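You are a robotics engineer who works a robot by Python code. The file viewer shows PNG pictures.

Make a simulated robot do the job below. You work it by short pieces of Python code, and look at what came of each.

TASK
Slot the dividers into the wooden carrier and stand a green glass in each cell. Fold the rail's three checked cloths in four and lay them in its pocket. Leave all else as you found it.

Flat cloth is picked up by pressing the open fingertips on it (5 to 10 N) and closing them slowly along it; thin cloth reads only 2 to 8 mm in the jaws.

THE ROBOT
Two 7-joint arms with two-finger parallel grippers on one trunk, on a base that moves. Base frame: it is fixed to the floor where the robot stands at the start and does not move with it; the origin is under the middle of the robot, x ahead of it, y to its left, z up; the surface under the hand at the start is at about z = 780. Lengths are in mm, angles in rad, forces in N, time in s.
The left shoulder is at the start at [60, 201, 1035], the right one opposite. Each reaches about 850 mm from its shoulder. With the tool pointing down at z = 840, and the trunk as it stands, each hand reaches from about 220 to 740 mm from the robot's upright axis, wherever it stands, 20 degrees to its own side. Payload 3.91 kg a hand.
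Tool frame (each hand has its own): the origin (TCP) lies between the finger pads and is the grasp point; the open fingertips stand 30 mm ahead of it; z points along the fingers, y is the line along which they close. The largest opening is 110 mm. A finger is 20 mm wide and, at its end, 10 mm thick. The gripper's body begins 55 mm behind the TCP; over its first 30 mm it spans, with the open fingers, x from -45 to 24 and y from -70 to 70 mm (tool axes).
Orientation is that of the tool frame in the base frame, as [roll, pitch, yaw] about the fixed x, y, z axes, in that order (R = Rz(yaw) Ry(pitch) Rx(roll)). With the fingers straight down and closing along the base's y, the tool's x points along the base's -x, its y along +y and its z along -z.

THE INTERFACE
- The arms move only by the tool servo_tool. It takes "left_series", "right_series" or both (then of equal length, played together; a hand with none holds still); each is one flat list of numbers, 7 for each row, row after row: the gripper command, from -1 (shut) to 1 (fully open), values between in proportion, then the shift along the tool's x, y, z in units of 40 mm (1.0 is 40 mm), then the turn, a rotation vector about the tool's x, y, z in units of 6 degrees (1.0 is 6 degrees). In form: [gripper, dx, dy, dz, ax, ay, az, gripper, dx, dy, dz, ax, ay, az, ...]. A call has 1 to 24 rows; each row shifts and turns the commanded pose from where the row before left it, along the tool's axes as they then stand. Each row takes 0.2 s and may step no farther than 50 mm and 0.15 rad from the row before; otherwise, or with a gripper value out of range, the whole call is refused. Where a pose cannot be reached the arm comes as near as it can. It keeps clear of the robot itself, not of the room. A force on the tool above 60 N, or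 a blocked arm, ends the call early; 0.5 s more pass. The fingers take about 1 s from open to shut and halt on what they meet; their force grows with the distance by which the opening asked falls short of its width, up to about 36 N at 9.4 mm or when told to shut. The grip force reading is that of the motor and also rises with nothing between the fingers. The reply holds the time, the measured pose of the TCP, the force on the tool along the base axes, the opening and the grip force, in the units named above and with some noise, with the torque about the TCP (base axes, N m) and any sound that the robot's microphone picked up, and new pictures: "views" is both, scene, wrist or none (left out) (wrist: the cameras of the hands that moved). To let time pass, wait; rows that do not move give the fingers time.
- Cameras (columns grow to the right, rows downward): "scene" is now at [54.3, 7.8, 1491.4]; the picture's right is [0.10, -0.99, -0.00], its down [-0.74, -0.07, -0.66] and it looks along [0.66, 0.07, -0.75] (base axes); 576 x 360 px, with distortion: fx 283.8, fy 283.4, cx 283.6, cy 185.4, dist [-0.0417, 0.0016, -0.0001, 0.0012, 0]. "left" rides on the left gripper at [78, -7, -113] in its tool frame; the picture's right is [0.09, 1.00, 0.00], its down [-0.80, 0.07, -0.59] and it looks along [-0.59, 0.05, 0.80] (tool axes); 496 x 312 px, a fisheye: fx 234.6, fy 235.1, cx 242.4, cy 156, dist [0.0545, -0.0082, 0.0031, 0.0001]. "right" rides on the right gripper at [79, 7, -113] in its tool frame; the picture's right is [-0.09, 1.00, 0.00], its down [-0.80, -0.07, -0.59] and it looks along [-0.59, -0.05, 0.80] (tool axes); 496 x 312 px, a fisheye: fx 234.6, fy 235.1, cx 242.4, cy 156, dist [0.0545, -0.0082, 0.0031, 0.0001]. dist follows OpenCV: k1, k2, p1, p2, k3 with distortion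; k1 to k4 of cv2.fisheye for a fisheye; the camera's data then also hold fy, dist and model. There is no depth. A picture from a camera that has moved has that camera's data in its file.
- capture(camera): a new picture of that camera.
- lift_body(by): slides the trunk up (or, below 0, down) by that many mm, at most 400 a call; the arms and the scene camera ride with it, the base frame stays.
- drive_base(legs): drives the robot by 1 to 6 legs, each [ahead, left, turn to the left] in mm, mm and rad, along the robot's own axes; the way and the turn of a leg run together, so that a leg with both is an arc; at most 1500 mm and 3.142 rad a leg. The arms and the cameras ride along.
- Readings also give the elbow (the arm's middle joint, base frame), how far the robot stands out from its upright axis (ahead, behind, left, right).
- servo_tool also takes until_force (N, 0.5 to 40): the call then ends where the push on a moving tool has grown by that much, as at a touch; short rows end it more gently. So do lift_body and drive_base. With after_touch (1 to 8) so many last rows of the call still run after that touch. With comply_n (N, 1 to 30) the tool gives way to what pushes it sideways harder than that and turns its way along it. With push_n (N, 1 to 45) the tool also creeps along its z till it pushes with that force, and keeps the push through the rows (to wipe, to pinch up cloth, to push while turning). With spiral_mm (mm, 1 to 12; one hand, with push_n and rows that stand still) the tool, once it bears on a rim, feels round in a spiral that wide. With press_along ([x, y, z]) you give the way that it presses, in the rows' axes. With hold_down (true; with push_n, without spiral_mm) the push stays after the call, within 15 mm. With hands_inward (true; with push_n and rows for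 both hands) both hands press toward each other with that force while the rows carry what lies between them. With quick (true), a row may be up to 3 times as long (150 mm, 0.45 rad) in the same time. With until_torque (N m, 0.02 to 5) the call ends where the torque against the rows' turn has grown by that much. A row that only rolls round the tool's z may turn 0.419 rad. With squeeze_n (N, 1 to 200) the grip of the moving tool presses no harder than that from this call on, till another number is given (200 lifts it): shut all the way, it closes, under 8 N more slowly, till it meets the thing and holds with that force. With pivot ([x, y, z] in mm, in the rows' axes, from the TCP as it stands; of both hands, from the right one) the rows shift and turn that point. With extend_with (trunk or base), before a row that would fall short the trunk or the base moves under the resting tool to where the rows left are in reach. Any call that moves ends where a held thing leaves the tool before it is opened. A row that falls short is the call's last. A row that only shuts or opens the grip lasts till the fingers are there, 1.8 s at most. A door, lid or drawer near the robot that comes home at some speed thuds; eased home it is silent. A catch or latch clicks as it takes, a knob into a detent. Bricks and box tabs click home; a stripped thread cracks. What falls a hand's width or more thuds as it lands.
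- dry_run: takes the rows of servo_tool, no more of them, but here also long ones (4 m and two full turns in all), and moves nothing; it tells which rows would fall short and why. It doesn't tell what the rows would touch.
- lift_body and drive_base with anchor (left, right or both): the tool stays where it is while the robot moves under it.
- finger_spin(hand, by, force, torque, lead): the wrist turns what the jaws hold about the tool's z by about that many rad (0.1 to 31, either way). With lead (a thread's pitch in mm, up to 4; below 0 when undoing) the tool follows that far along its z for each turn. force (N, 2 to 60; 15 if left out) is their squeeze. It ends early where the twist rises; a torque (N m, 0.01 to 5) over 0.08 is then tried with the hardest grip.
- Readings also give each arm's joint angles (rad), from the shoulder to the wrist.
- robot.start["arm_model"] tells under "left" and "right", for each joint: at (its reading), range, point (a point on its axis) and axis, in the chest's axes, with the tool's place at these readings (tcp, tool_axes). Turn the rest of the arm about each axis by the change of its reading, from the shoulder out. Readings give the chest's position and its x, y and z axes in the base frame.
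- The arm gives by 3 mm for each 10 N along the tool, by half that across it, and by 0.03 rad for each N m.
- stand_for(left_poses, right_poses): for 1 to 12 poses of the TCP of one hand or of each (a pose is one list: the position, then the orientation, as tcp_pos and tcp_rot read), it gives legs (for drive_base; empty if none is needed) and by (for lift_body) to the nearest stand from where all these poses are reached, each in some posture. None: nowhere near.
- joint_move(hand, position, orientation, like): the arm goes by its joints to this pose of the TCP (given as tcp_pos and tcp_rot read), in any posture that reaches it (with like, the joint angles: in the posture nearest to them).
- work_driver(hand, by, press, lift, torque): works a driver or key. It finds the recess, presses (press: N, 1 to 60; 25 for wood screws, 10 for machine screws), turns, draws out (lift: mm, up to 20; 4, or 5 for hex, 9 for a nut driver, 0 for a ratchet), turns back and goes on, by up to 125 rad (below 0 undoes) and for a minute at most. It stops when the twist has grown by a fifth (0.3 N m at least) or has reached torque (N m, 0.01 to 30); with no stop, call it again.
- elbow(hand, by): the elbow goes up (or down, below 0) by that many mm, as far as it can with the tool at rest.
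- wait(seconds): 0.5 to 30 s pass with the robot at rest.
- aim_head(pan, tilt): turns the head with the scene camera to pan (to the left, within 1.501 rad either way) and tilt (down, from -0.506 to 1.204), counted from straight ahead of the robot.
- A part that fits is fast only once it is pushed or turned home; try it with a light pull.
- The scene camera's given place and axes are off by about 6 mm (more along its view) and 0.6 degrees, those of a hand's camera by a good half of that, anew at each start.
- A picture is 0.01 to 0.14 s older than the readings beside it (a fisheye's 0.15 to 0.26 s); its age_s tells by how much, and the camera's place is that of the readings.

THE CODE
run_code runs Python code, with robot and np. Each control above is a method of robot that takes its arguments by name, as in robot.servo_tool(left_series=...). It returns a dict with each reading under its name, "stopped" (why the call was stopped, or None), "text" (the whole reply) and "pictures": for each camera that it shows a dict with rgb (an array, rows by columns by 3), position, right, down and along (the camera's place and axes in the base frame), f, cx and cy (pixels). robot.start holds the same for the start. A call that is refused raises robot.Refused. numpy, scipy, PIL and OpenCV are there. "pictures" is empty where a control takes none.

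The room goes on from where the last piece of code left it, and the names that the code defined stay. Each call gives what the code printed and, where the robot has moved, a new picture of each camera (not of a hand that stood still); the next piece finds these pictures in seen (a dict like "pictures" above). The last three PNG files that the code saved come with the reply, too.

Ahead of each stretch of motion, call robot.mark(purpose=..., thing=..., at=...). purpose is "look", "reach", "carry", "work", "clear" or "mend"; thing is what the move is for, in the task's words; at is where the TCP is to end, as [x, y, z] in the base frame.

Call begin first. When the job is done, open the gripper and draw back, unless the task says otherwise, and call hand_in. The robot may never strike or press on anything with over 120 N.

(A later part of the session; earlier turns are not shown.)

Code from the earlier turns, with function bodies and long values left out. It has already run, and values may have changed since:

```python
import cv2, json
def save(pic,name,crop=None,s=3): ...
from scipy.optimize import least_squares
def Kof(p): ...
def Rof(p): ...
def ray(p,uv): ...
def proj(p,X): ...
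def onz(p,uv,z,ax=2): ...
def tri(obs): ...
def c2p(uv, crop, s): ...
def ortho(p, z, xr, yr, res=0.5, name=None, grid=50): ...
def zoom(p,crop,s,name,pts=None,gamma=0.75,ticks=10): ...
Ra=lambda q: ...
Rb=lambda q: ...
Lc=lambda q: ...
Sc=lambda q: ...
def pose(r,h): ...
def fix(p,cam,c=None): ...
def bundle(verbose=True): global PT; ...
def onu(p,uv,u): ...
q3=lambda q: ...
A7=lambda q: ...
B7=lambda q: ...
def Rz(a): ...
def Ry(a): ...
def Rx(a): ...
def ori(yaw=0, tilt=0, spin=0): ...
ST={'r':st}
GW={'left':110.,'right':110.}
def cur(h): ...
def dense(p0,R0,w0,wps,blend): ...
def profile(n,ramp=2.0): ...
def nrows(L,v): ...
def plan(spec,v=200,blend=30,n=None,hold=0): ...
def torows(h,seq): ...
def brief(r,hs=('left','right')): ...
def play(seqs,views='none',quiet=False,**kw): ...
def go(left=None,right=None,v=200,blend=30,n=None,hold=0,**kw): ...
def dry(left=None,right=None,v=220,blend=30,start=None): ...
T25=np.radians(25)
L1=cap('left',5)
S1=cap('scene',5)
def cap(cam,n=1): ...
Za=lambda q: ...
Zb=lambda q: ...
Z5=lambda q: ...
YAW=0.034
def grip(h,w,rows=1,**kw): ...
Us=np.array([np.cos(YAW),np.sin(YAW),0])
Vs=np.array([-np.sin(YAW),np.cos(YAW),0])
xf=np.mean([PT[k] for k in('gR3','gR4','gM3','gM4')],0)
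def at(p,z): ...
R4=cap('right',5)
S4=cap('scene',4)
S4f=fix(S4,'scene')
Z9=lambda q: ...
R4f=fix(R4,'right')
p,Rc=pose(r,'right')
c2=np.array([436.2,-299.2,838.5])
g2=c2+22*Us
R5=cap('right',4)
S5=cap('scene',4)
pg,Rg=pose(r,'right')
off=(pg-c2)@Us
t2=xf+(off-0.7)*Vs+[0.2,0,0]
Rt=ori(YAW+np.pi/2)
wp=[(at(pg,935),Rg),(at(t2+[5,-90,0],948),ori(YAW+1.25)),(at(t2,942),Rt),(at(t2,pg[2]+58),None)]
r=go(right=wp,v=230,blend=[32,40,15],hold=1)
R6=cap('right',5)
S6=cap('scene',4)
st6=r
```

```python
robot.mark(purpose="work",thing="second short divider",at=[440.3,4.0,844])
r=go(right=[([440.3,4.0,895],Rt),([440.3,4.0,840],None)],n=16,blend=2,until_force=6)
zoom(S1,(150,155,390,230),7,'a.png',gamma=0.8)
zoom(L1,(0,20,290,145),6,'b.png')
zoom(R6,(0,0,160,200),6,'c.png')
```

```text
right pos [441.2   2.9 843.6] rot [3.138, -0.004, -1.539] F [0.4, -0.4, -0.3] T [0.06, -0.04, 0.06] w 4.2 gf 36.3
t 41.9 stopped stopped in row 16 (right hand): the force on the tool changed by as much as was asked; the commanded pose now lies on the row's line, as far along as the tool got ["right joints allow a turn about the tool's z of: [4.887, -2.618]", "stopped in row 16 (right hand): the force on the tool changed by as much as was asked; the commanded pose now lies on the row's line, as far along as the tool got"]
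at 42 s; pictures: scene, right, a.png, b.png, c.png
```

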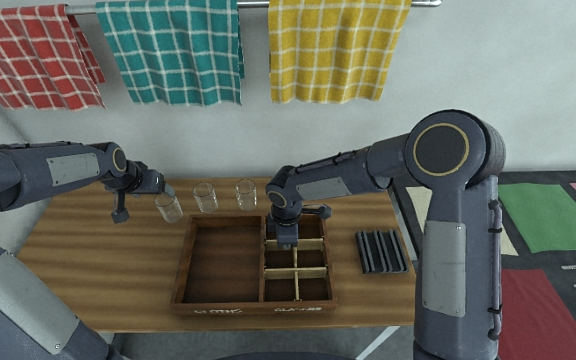

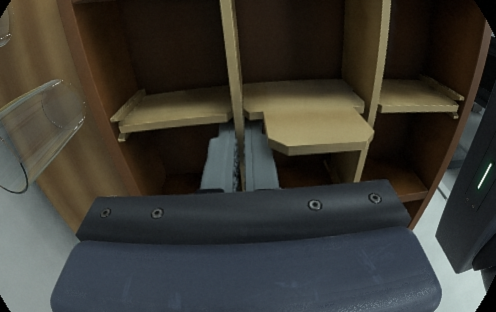

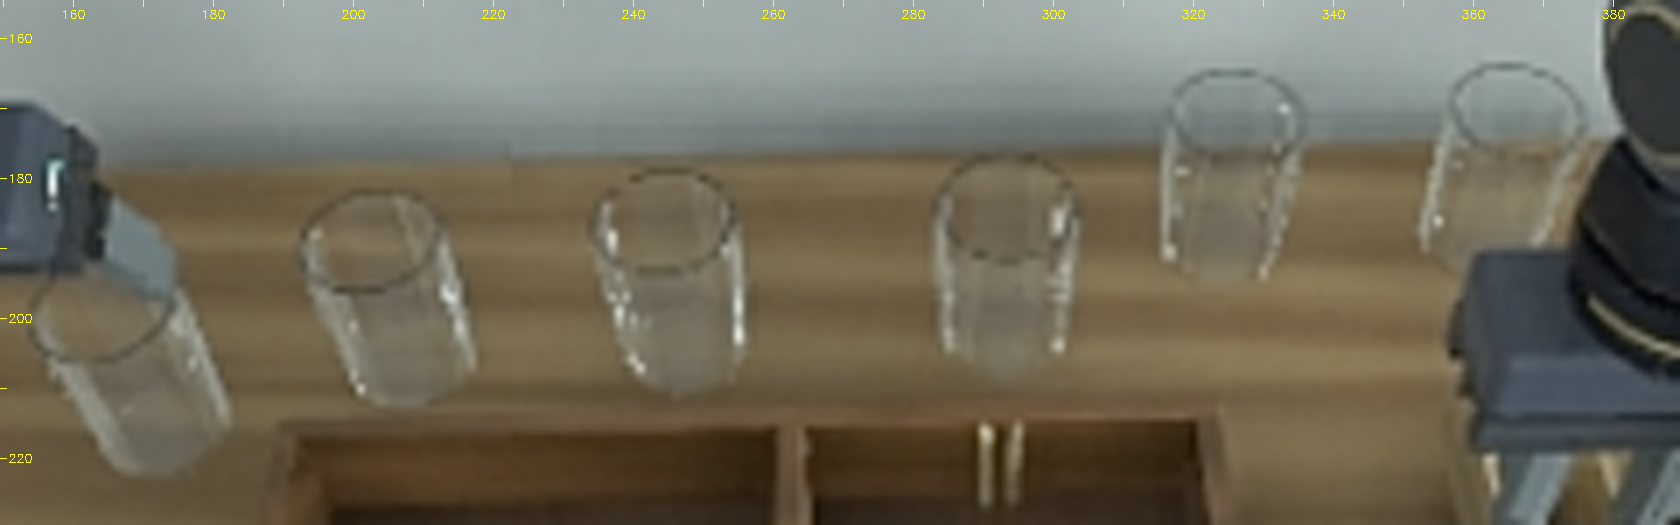

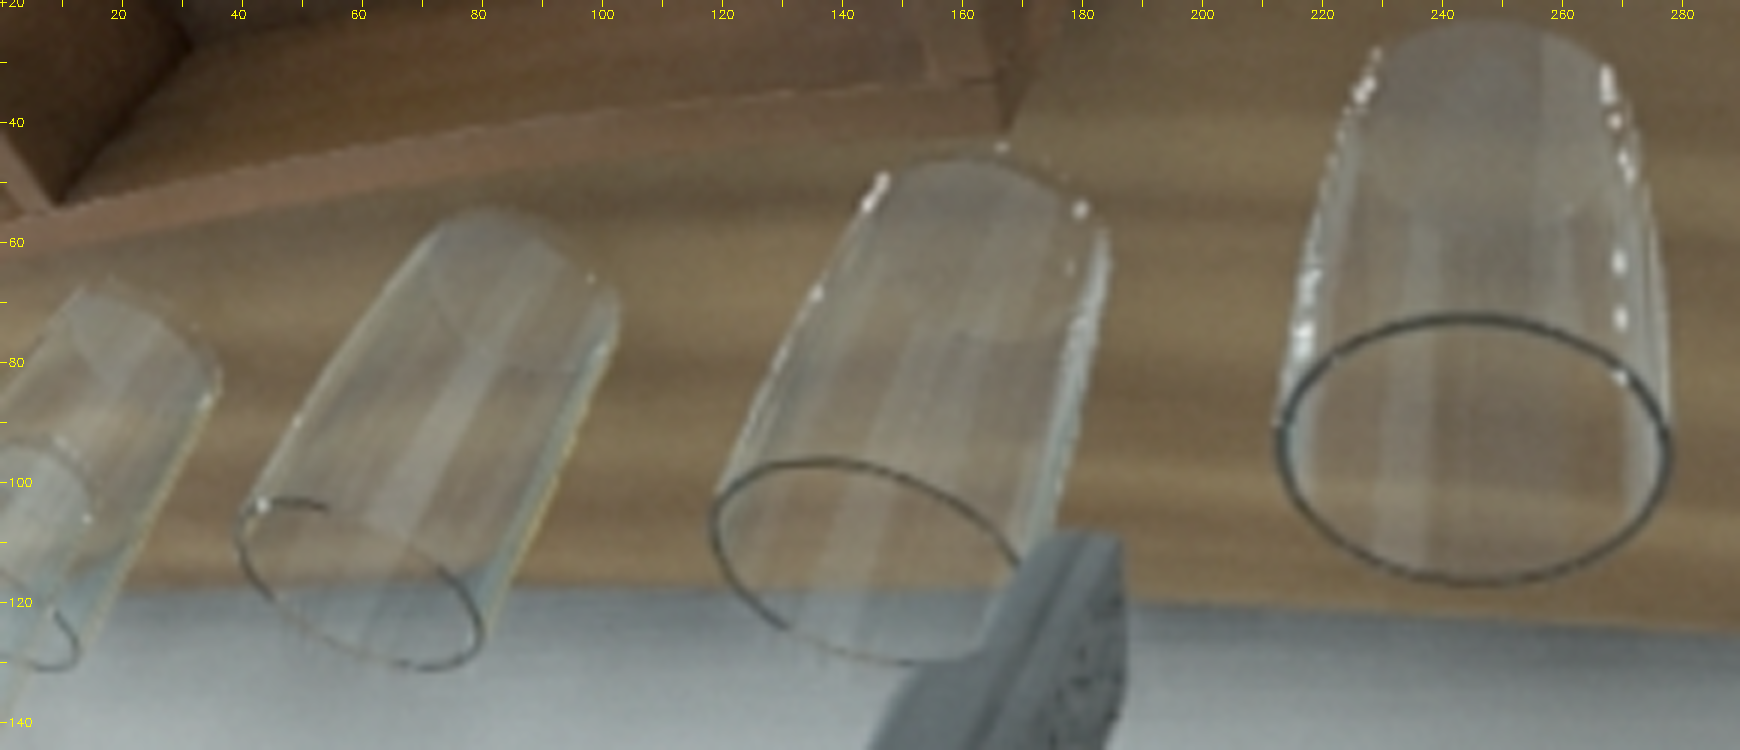

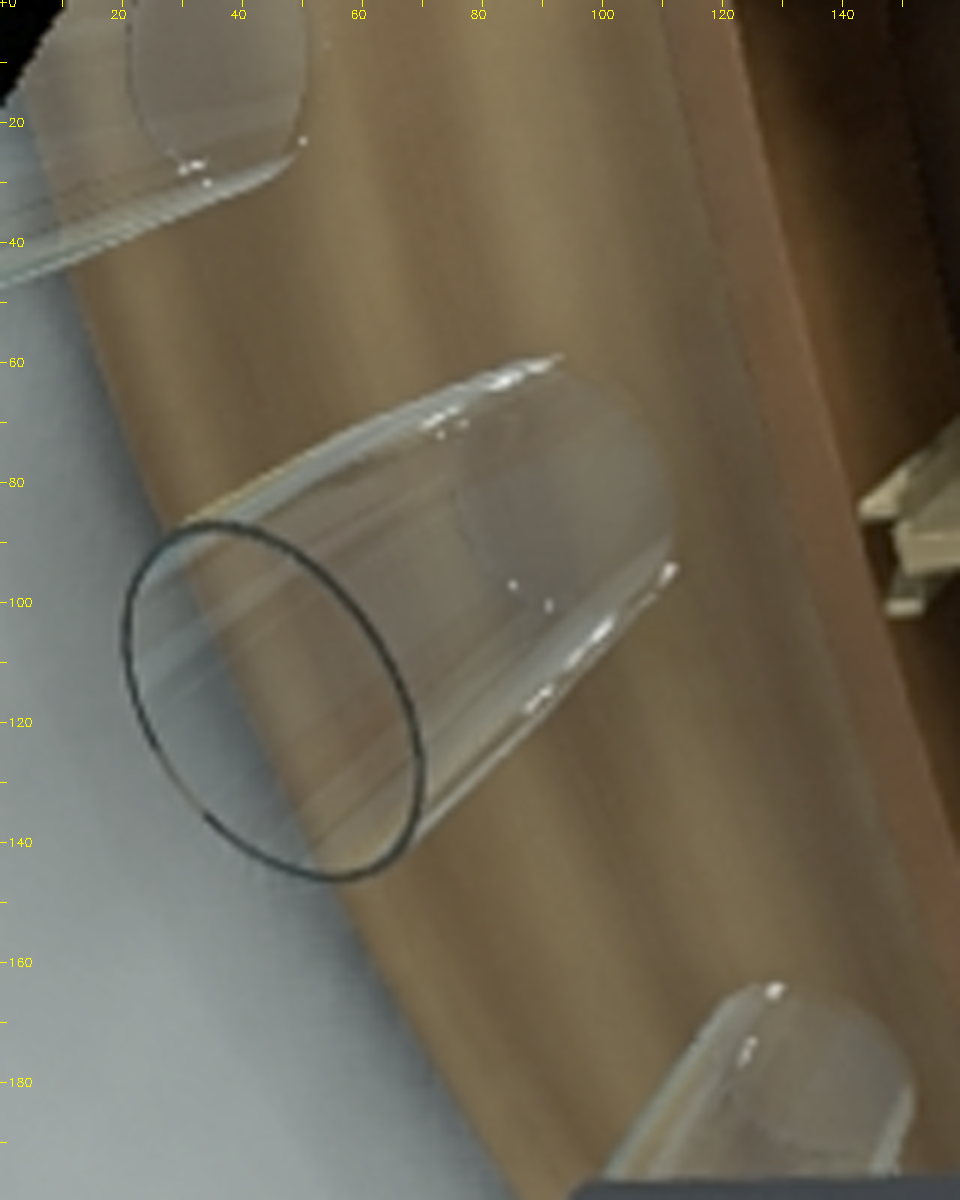

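```python
A=lambda q:c2p(q,(150,155),7); B=lambda q:c2p(q,(0,20),6); C=lambda q:c2p(q,(0,0),6)
RIM={1:[('scene',S1,A([(33,322),(55,352),(95,360),(145,340),(170,310),(45,288)])),('left',L1,B([(1280,440),(1335,355),(1470,318),(1620,375),(1667,455),(1600,552),(1480,583),(1340,535)]))],
2:[('scene',S1,A([(301,250),(330,207),(385,190),(430,203),(442,232),(410,278),(360,292),(315,278)])),('left',L1,B([(713,525),(745,478),(830,461),(930,488),(1015,560),(780,625),(910,662),(735,582)]))],
3:[('scene',S1,A([(594,228),(620,185),(670,170),(720,187),(735,218),(705,262),(660,272),(610,256)])),('left',L1,B([(241,535),(290,501),(325,508),(450,580),(480,635),(430,668),(262,590)]))],
4:[('scene',S1,A([(937,208),(960,170),(1008,156),(1060,175),(1079,212),(1050,250),(1008,260),(955,240)])),('right',R6,C([(126,640),(150,560),(215,523),(300,553),(385,660),(421,770),(400,855),(335,878),(240,847),(150,738)]))],
5:[('scene',S1,A([(1171,112),(1190,82),(1235,71),(1282,87),(1303,122),(1240,156),(1190,143)]))],
6:[('scene',S1,A([(1451,100),(1470,73),(1510,65),(1560,82),(1583,118),(1530,150),(1475,135)]))]}
G0={1:(555,345),2:(588,243),3:(598,120),4:(605,-15),5:(660,-122),6:(663,-245)}
def fitrims():
    ks=sorted(RIM)
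    def res(x):
        r=[]
        for i,k in enumerate(ks):
            for c,p,uv in RIM[k]:
                X=onz(fix(p,c),uv,x[0]); r+=list((np.linalg.norm(X[:,:2]-x[2+2*i:4+2*i],axis=1)-x[1])*(0.5 if c=='scene' else 1))
        return r
    s=least_squares(res,np.r_[868,28,np.ravel([G0[k] for k in ks])])
    print('z,r',s.x[:2],'rms',np.sqrt(np.mean(s.fun**2)))
    return s.x[0],s.x[1],{k:s.x[2+2*i:4+2*i] for i,k in enumerate(ks)}
zg,rg,GL=fitrims(); print(GL)
for k in RIM:
    for c,p,uv in RIM[k]:
        X=onz(fix(p,c),uv,zg); s=least_squares(lambda x:np.linalg.norm(X[:,:2]-x[:2],axis=1)-x[2],[*GL[k],rg]); print(k,c,s.x)
print('base near pt',onz(fix(L1,'left'),B((1480,20)),780),onz(fix(L1,'left'),B((965,158)),780),onz(fix(R6,'right'),C((668,500)),780))
# finger profile in tool frame (plane x=+10)
p6,R6r=pose(st6,'right'); R6f=fix(R6,'right')
def intool(pf,p,R,uv,ax,val):
    o=R.T@(pf['position']-p); d=np.atleast_2d(ray(pf,uv))@R; t=(val-o[ax])/d[:,ax]; return o+d*t[:,None]
print(intool(R6f,p6,R6r,Zb([(750,682),(800,677),(840,690),(858,802),(893,808),(955,1125),(590,822),(540,835),(482,1135)]),0,10))
```

```text
z,r [870.5  28.2] rms 0.8001095492489155
{1: array([550.8, 344.7]), 2: array([586.1, 243. ]), 3: array([597.1, 122.3]), 4: array([607.1, -18.6]), 5: array([ 662.6, -119.1]), 6: array([ 667.2, -242. ])}
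1 scene [553.9 346.2  28.1]
1 left [550.3 344.3  27.9]
2 scene [588.8 243.7  28.3]
2 left [585.3 242.8  28.2]
3 scene [600.  123.5  28.7]
3 left [596.3 122.   28.2]
4 scene [608.  -18.8  29. ]
4 right [606.9 -18.5  28.3]
5 scene [ 662.8 -118.9   27.3]
6 scene [ 667.3 -241.8   27.2]
base near pt [530.3 340.6 780. ] [565.9 240.7 780. ] [586.8 -12.7 780. ]
[[ 10.    3.6  28.8]
 [ 10.    9.2  29. ]
 [ 10.   13.4  25.1]
 [ 10.   13.6   1.3]
 [ 10.   16.8  -0.3]
 [ 10.   17.3 -42.7]
 [ 10.  -11.9   1.5]
 [ 10.  -16.6  -0.1]
 [ 10.  -16.3 -40.6]]
at 42 s; pictures: none, as the robot has not moved
```

```python
CC=np.array([401.4,-18.6,0])
def cell(i,j): return CC+80*i*Us+40*j*Vs
def hd(y): return np.array([np.cos(y),np.sin(y),0])
def gpose(k,yaw=0): return at(GL[k],870)-7*hd(yaw), ori(yaw,T25)
def back(p,R,d): return p-d*R[:,2]
robot.mark(purpose="clear",thing="second short divider",at=[441,3,925])
r=grip('right',18)
p,Rc=pose(r,'right')
g6,R6g=gpose(6); g1,R1g=gpose(1)
robot.mark(purpose="reach",thing="green glasses",at=g6.tolist())
wr=[(at(p,925),Rc),(back(g6,R6g,75),R6g,78)]
wl=[(back(g1,R1g,45),R1g,78)]
r=go(right=wr,left=wl,v=230,blend=25,hold=1)
R7=cap('right',4); L7=cap('left',4); S7=cap('scene',4); st7=r
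def rimpts(k,z=None): 
    t=np.linspace(0,2*np.pi,16,endpoint=False); return np.c_[GL[k][0]+rg*np.cos(t),GL[k][1]+rg*np.sin(t),np.full(16,zg if z is None else z)]
zoom(R7,(120,0,400,200),5,'a.png',pts=proj(fix(R7,'right'),np.r_[rimpts(6),rimpts(5)])); zoom(L7,(100,0,380,200),5,'b.png',pts=proj(fix(L7,'left'),np.r_[rimpts(1),rimpts(2)])); zoom(S7,(240,180,350,320),9,'c.png',gamma=0.7)
```

```text
right pos [440.8   3.4 843.2] rot [3.136, -0.004, -1.539] F [-0.1, -0.3, 0.2] T [0.04, 0.0, 0.0] w 18.2 gf 0.1
t 42.7 stopped None ["right joints allow a turn about the tool's z of: [4.887, -2.618]"]
left pos [523.5 344.4 911.4] rot [-3.142, 0.436, -3.14] F [0.1, 0.1, 0.0] T [-0.01, 0.01, 0.0] w 77.0 gf 0.0
right pos [ 628.9 -241.5  937.8] rot [3.138, 0.442, -3.14] F [-0.4, -0.2, 0.3] T [0.01, -0.03, 0.01] w 77.8 gf 0.2
t 46.9 stopped None ["left joints allow a turn about the tool's z of: [3.491, -4.189]", "right joints allow a turn about the tool's z of: [3.665, -3.665]"]
at 47 s; pictures: scene, right, left, a.png, b.png, c.png
```

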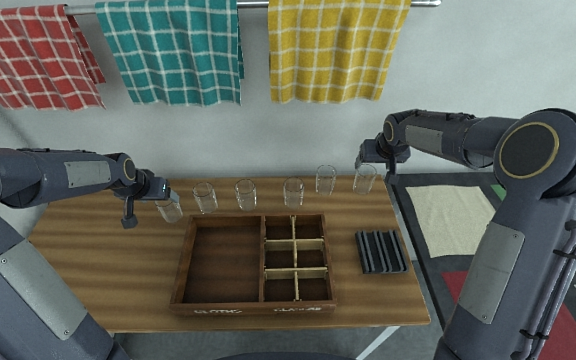

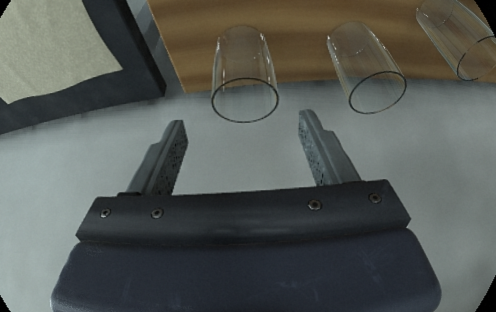

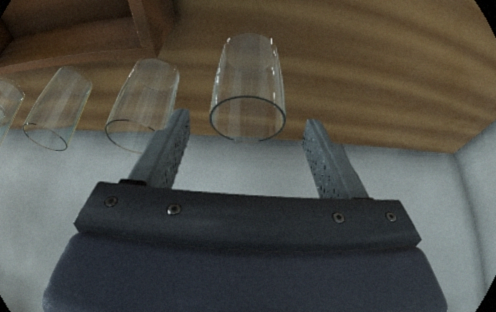

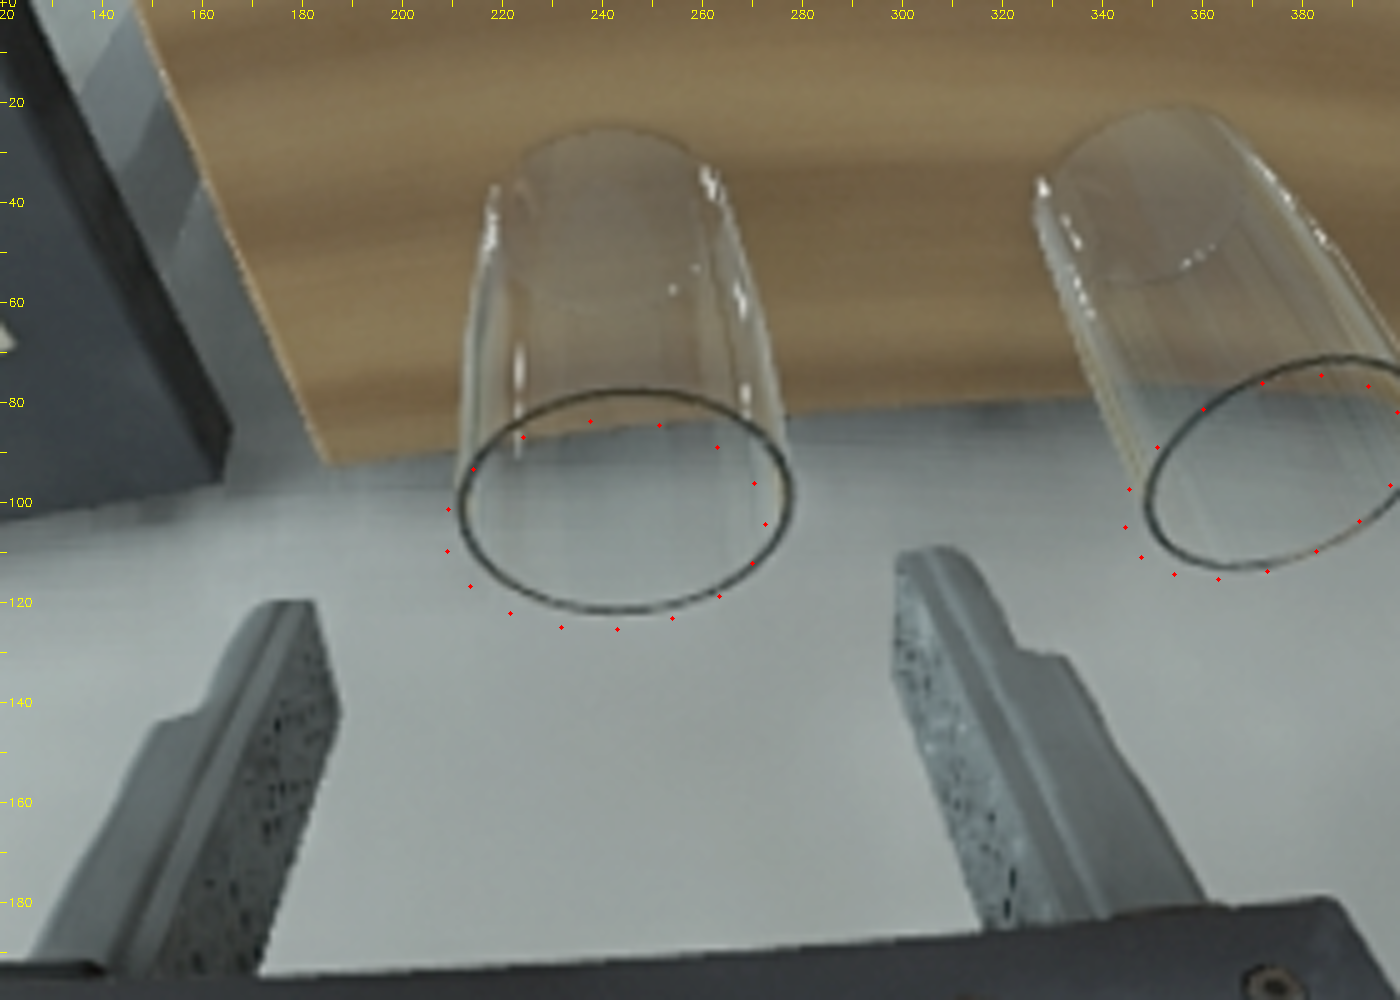

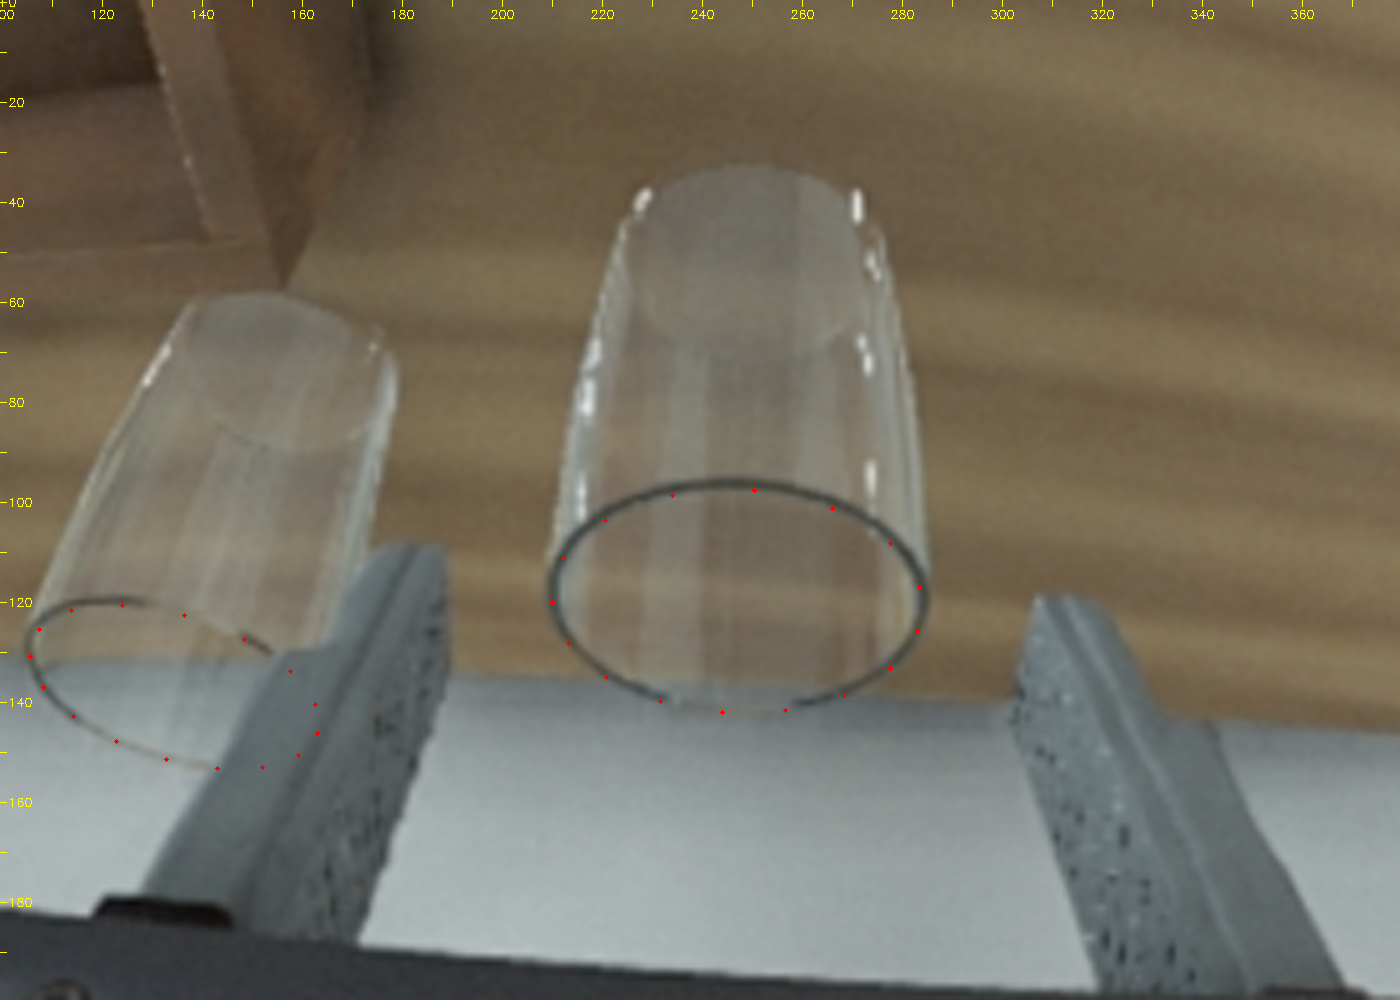

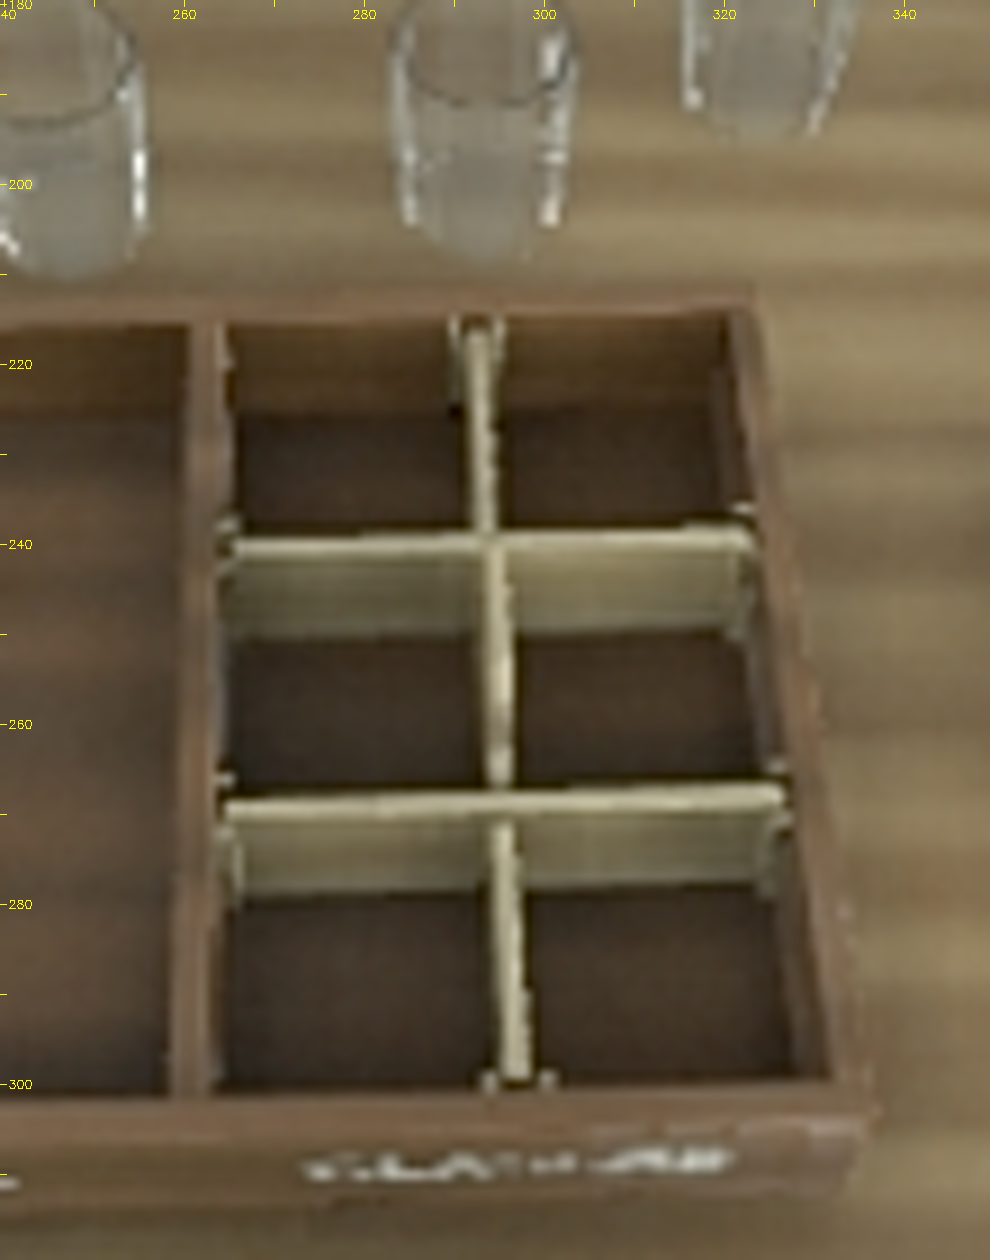

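```python
def m(p,u0,u1,v0,v1): return p['rgb'][v0:v1,u0:u1].reshape(-1,3).mean(0)
for nm,a,b in [('g6 wall',m(R7,225,262,100,112),(m(R7,192,206,100,112)+m(R7,283,295,96,106))/2),('g6 wood',m(R7,228,258,62,74),(m(R7,190,206,64,76)+m(R7,284,300,60,72))/2),('g6 base',m(R7,228,258,32,50),(m(R7,190,206,34,52)+m(R7,284,300,30,48))/2),
 ('g1 wood',m(L7,230,265,75,90),(m(L7,190,205,73,88)+m(L7,290,305,77,92))/2),('g1 base',m(L7,235,262,40,60),(m(L7,195,212,38,58)+m(L7,290,305,42,62))/2)]:
    print(nm,a,b,np.round(a/b,3).tolist())
D=lambda q:c2p(q,(120,0),5)
RIM[6].append(('right',R7,D([(461,508),(500,433),(630,390),(745,423),(791,495),(745,575),(620,611),(505,580)])))
RIM[5].append(('right',R7,D([(1149,503),(1200,413),(1335,357),(1395,368),(1235,567),(1330,545),(1175,548)])))
zg,rg,GL=fitrims(); print(GL)
for k in (5,6):
    c,p,uv=RIM[k][-1]; X=onz(fix(p,c),uv,zg); s=least_squares(lambda x:np.linalg.norm(X[:,:2]-x[:2],axis=1)-x[2],[*GL[k],rg]); print(k,c,s.x); GL[k]=s.x[:2]
im=np.concatenate([R7['rgb'][10:130,200:420],L7['rgb'][25:145,95:315]],0)
h=cv2.cvtColor(cv2.GaussianBlur(im,(0,0),1),cv2.COLOR_RGB2LAB).astype(float); h[...,1:]=(h[...,1:]-128)*3+128
save(cv2.cvtColor(np.clip(h,0,255).astype(np.uint8),cv2.COLOR_LAB2RGB),'a.png',s=4)
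```

```text
g6 wall [113.  123.8 121.4] [114.6 124.5 123.1] [0.986, 0.994, 0.986]
g6 wood [93.1 84.9 66.5] [101.3  85.   56.2] [0.919, 0.999, 1.183]
g6 base [86.7 77.9 61.4] [90.  72.6 47.5] [0.963, 1.074, 1.291]
g1 wood [97.7 93.1 79.1] [92.1 76.9 52.8] [1.06, 1.211, 1.498]
g1 base [89.2 84.5 73.2] [84.9 69.5 47.6] [1.05, 1.215, 1.538]
z,r [871.2  28.1] rms 1.090511123547476
{1: array([550.1, 344.6]), 2: array([585.3, 243.3]), 3: array([596.3, 123. ]), 4: array([606.3, -18.8]), 5: array([ 658.5, -116.4]), 6: array([ 661.8, -238.5])}
5 right [ 657.8 -115.4   28.3]
6 right [ 660.8 -237.8   28.2]
at 47 s; pictures: a.png
```

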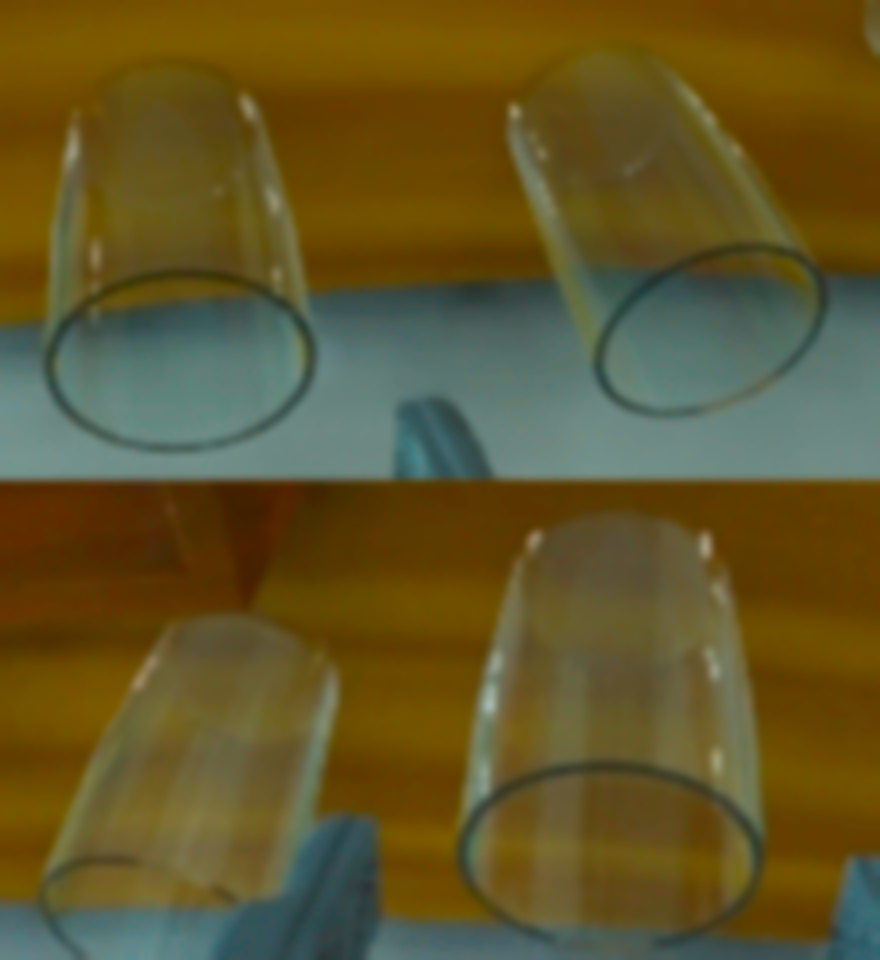

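```python
robot.mark(purpose="look",thing="green glasses",at=[629,-241,938])
a=robot.aim_head(pan=-1.5,tilt=0.35)['pictures']['scene']; save(a,'a.png',s=3)
b=robot.aim_head(pan=1.5,tilt=0.45)['pictures']['scene']; save(b,'b.png',s=3)
r=robot.aim_head(pan=0.0,tilt=0.85); ST['r']=r
```

```text
at 54 s; pictures: scene, a.png, b.png
```

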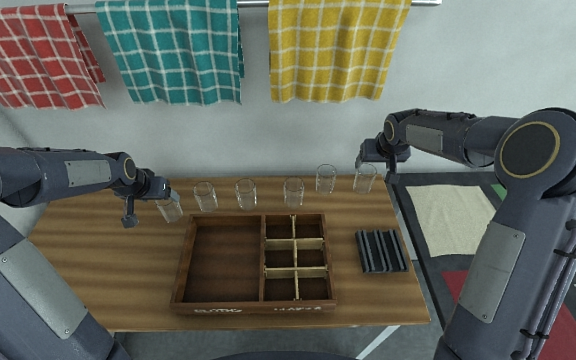

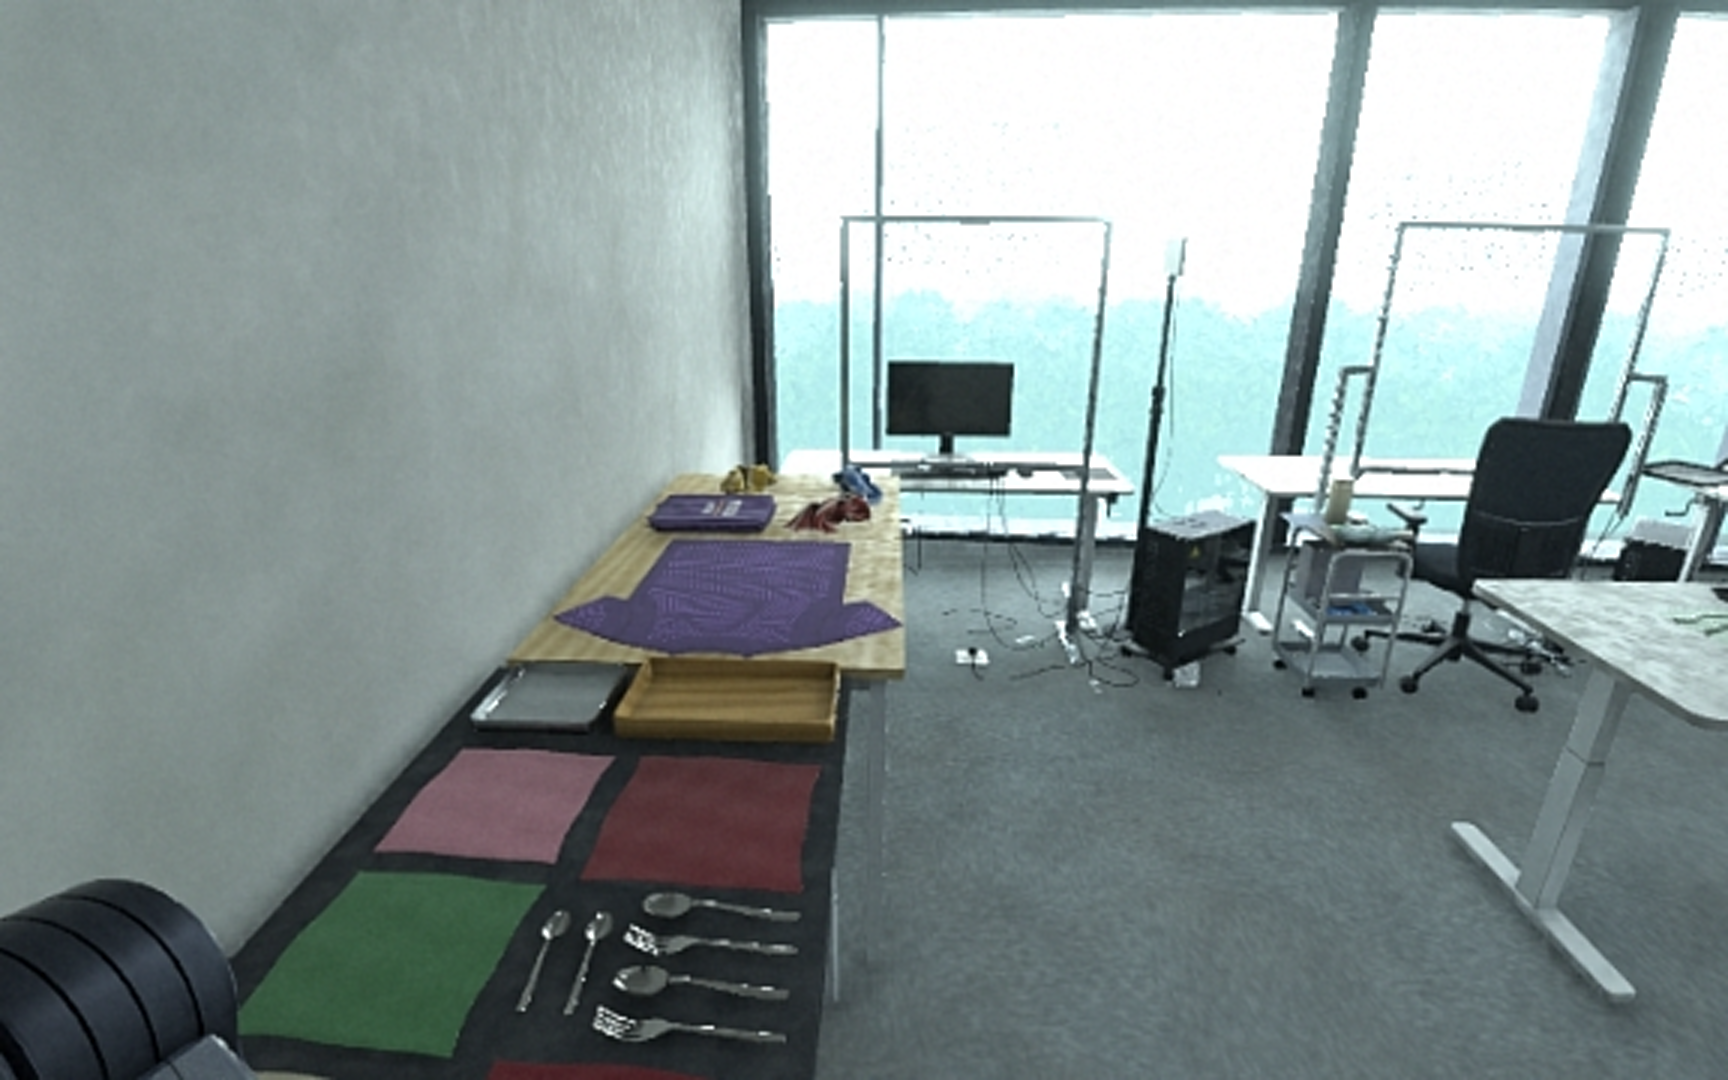

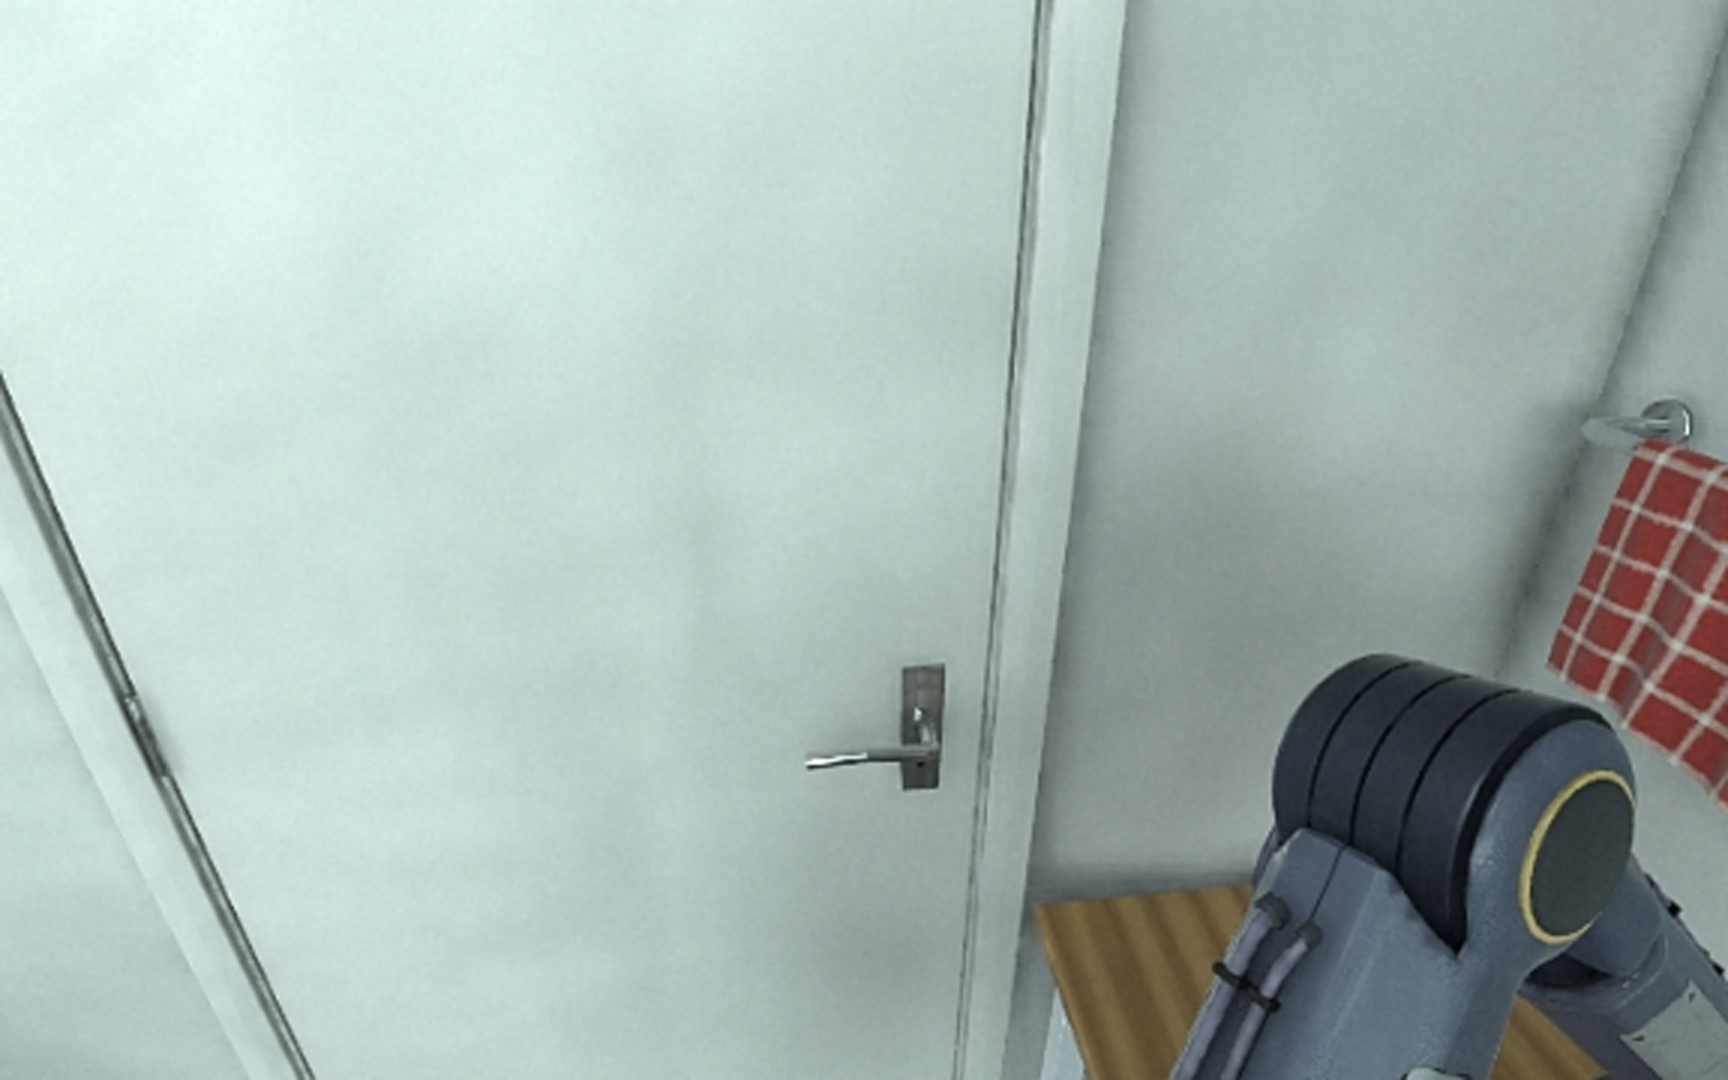

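```python
S_l2=b; S_r2=a
GL[1]=np.array([549.8,344.5]); GL[2]=np.array([584.7,242.8]); GL[3]=np.array([596,122.3]); GL[4]=np.array([606.3,-18.6])
g6,R6g=gpose(6); g1,R1g=gpose(1)
robot.mark(purpose="reach",thing="green glasses",at=g6.tolist())
r=go(right=[(g6,R6g,78)],left=[(g1,R1g,78)],v=130,hold=1)
def grip2(wl,wr,rows=1,**kw):
    a={}
    for h,w in (('left',wl),('right',wr)):
        if w is not None: a[h+'_series']=[float(np.clip(w/55-1,-1,1)),0,0,0,0,0,0]*rows; GW[h]=w
    r=robot.servo_tool(**a,**kw); ST['r']=r; brief(r,[k[:-7] for k in a]); return r
r=grip2(0,0,squeeze_n=16)
hold_={'left':pose(r,'left'),'right':pose(r,'right')}
```

```text
left pos [543.6 345.  870.5] rot [3.141, 0.436, -3.14] F [0.1, 0.1, 0.1] T [-0.01, 0.01, 0.01] w 77.0 gf 0.1
right pos [ 653.9 -238.1  869.5] rot [3.138, 0.438, 3.14] F [-0.3, -0.2, 0.5] T [0.02, 0.0, 0.01] w 77.8 gf 0.1
t 55.3 stopped None ["left joints allow a turn about the tool's z of: [3.491, -4.363]", "right joints allow a turn about the tool's z of: [3.665, -3.665]"]
left pos [542.7 344.9 870.2] rot [-3.138, 0.438, -3.138] F [0.1, 0.2, -0.2] T [-0.01, -0.01, 0.01] w 57.4 gf 14.0
right pos [ 653.8 -237.7  870.1] rot [3.136, 0.433, 3.14] F [-0.2, -0.5, 2.4] T [0.06, -0.02, 0.01] w 56.8 gf 14.6
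t 57.3 stopped None ["left joints allow a turn about the tool's z of: [3.491, -4.363]", "right joints allow a turn about the tool's z of: [3.665, -3.665]"]
at 57 s; pictures: scene, right, left
```

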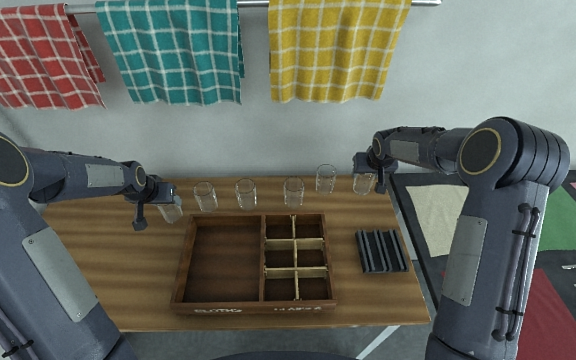

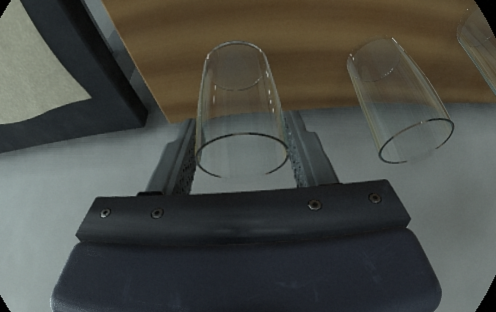

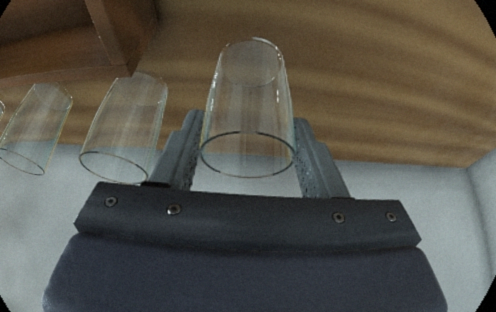

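```python
def ppose(i,j,yaw,z): return at(cell(i,j)-7*hd(yaw),z), ori(yaw,T25)
yl=YAW-np.radians(75); yr=YAW+np.radians(75)
p,R=cur('left'); q,Q=ppose(0,1,yl,950)
wl=[(p+[-25,0,85],R),(q,Q),(at(q,935),Q)]
dry(left=wl+[(at(q,880),Q)])
robot.mark(purpose="carry",thing="green glass",at=at(q,880).tolist())
r=go(left=wl,v=210,blend=[35,8],hold=1)
L8=cap('left',4); S8=cap('scene',4)
def cellpts(i,j,z=839): 
    c=cell(i,j); return np.array([at(c+37*a*Us+37*b*Vs,z) for a in(-1,1) for b in (-1,1)]+[at(c,z)])
def ring(c,z,r): 
    t=np.linspace(0,2*np.pi,16,endpoint=False); return np.c_[c[0]+r*np.cos(t),c[1]+r*np.sin(t),np.full(16,z)]
zoom(L8,(100,0,380,200),5,'a.png',pts=proj(fix(L8,'left'),np.r_[cellpts(0,1),ring(cell(0,1),845,22),ring(cell(0,1),935,28)])); zoom(S8,(220,180,350,320),8,'b.png',gamma=0.7)
```

```text
every row is in reach
left pos [397.  28. 934.] rot [-3.142, 0.428, 1.861] F [0.0, 0.0, -1.0] T [0.0, 0.0, 0.0] w 57.4 gf 13.7
t 60.8 stopped None ["left joints allow a turn about the tool's z of: [2.967, -4.887]"]
at 61 s; pictures: scene, left, a.png, b.png
```

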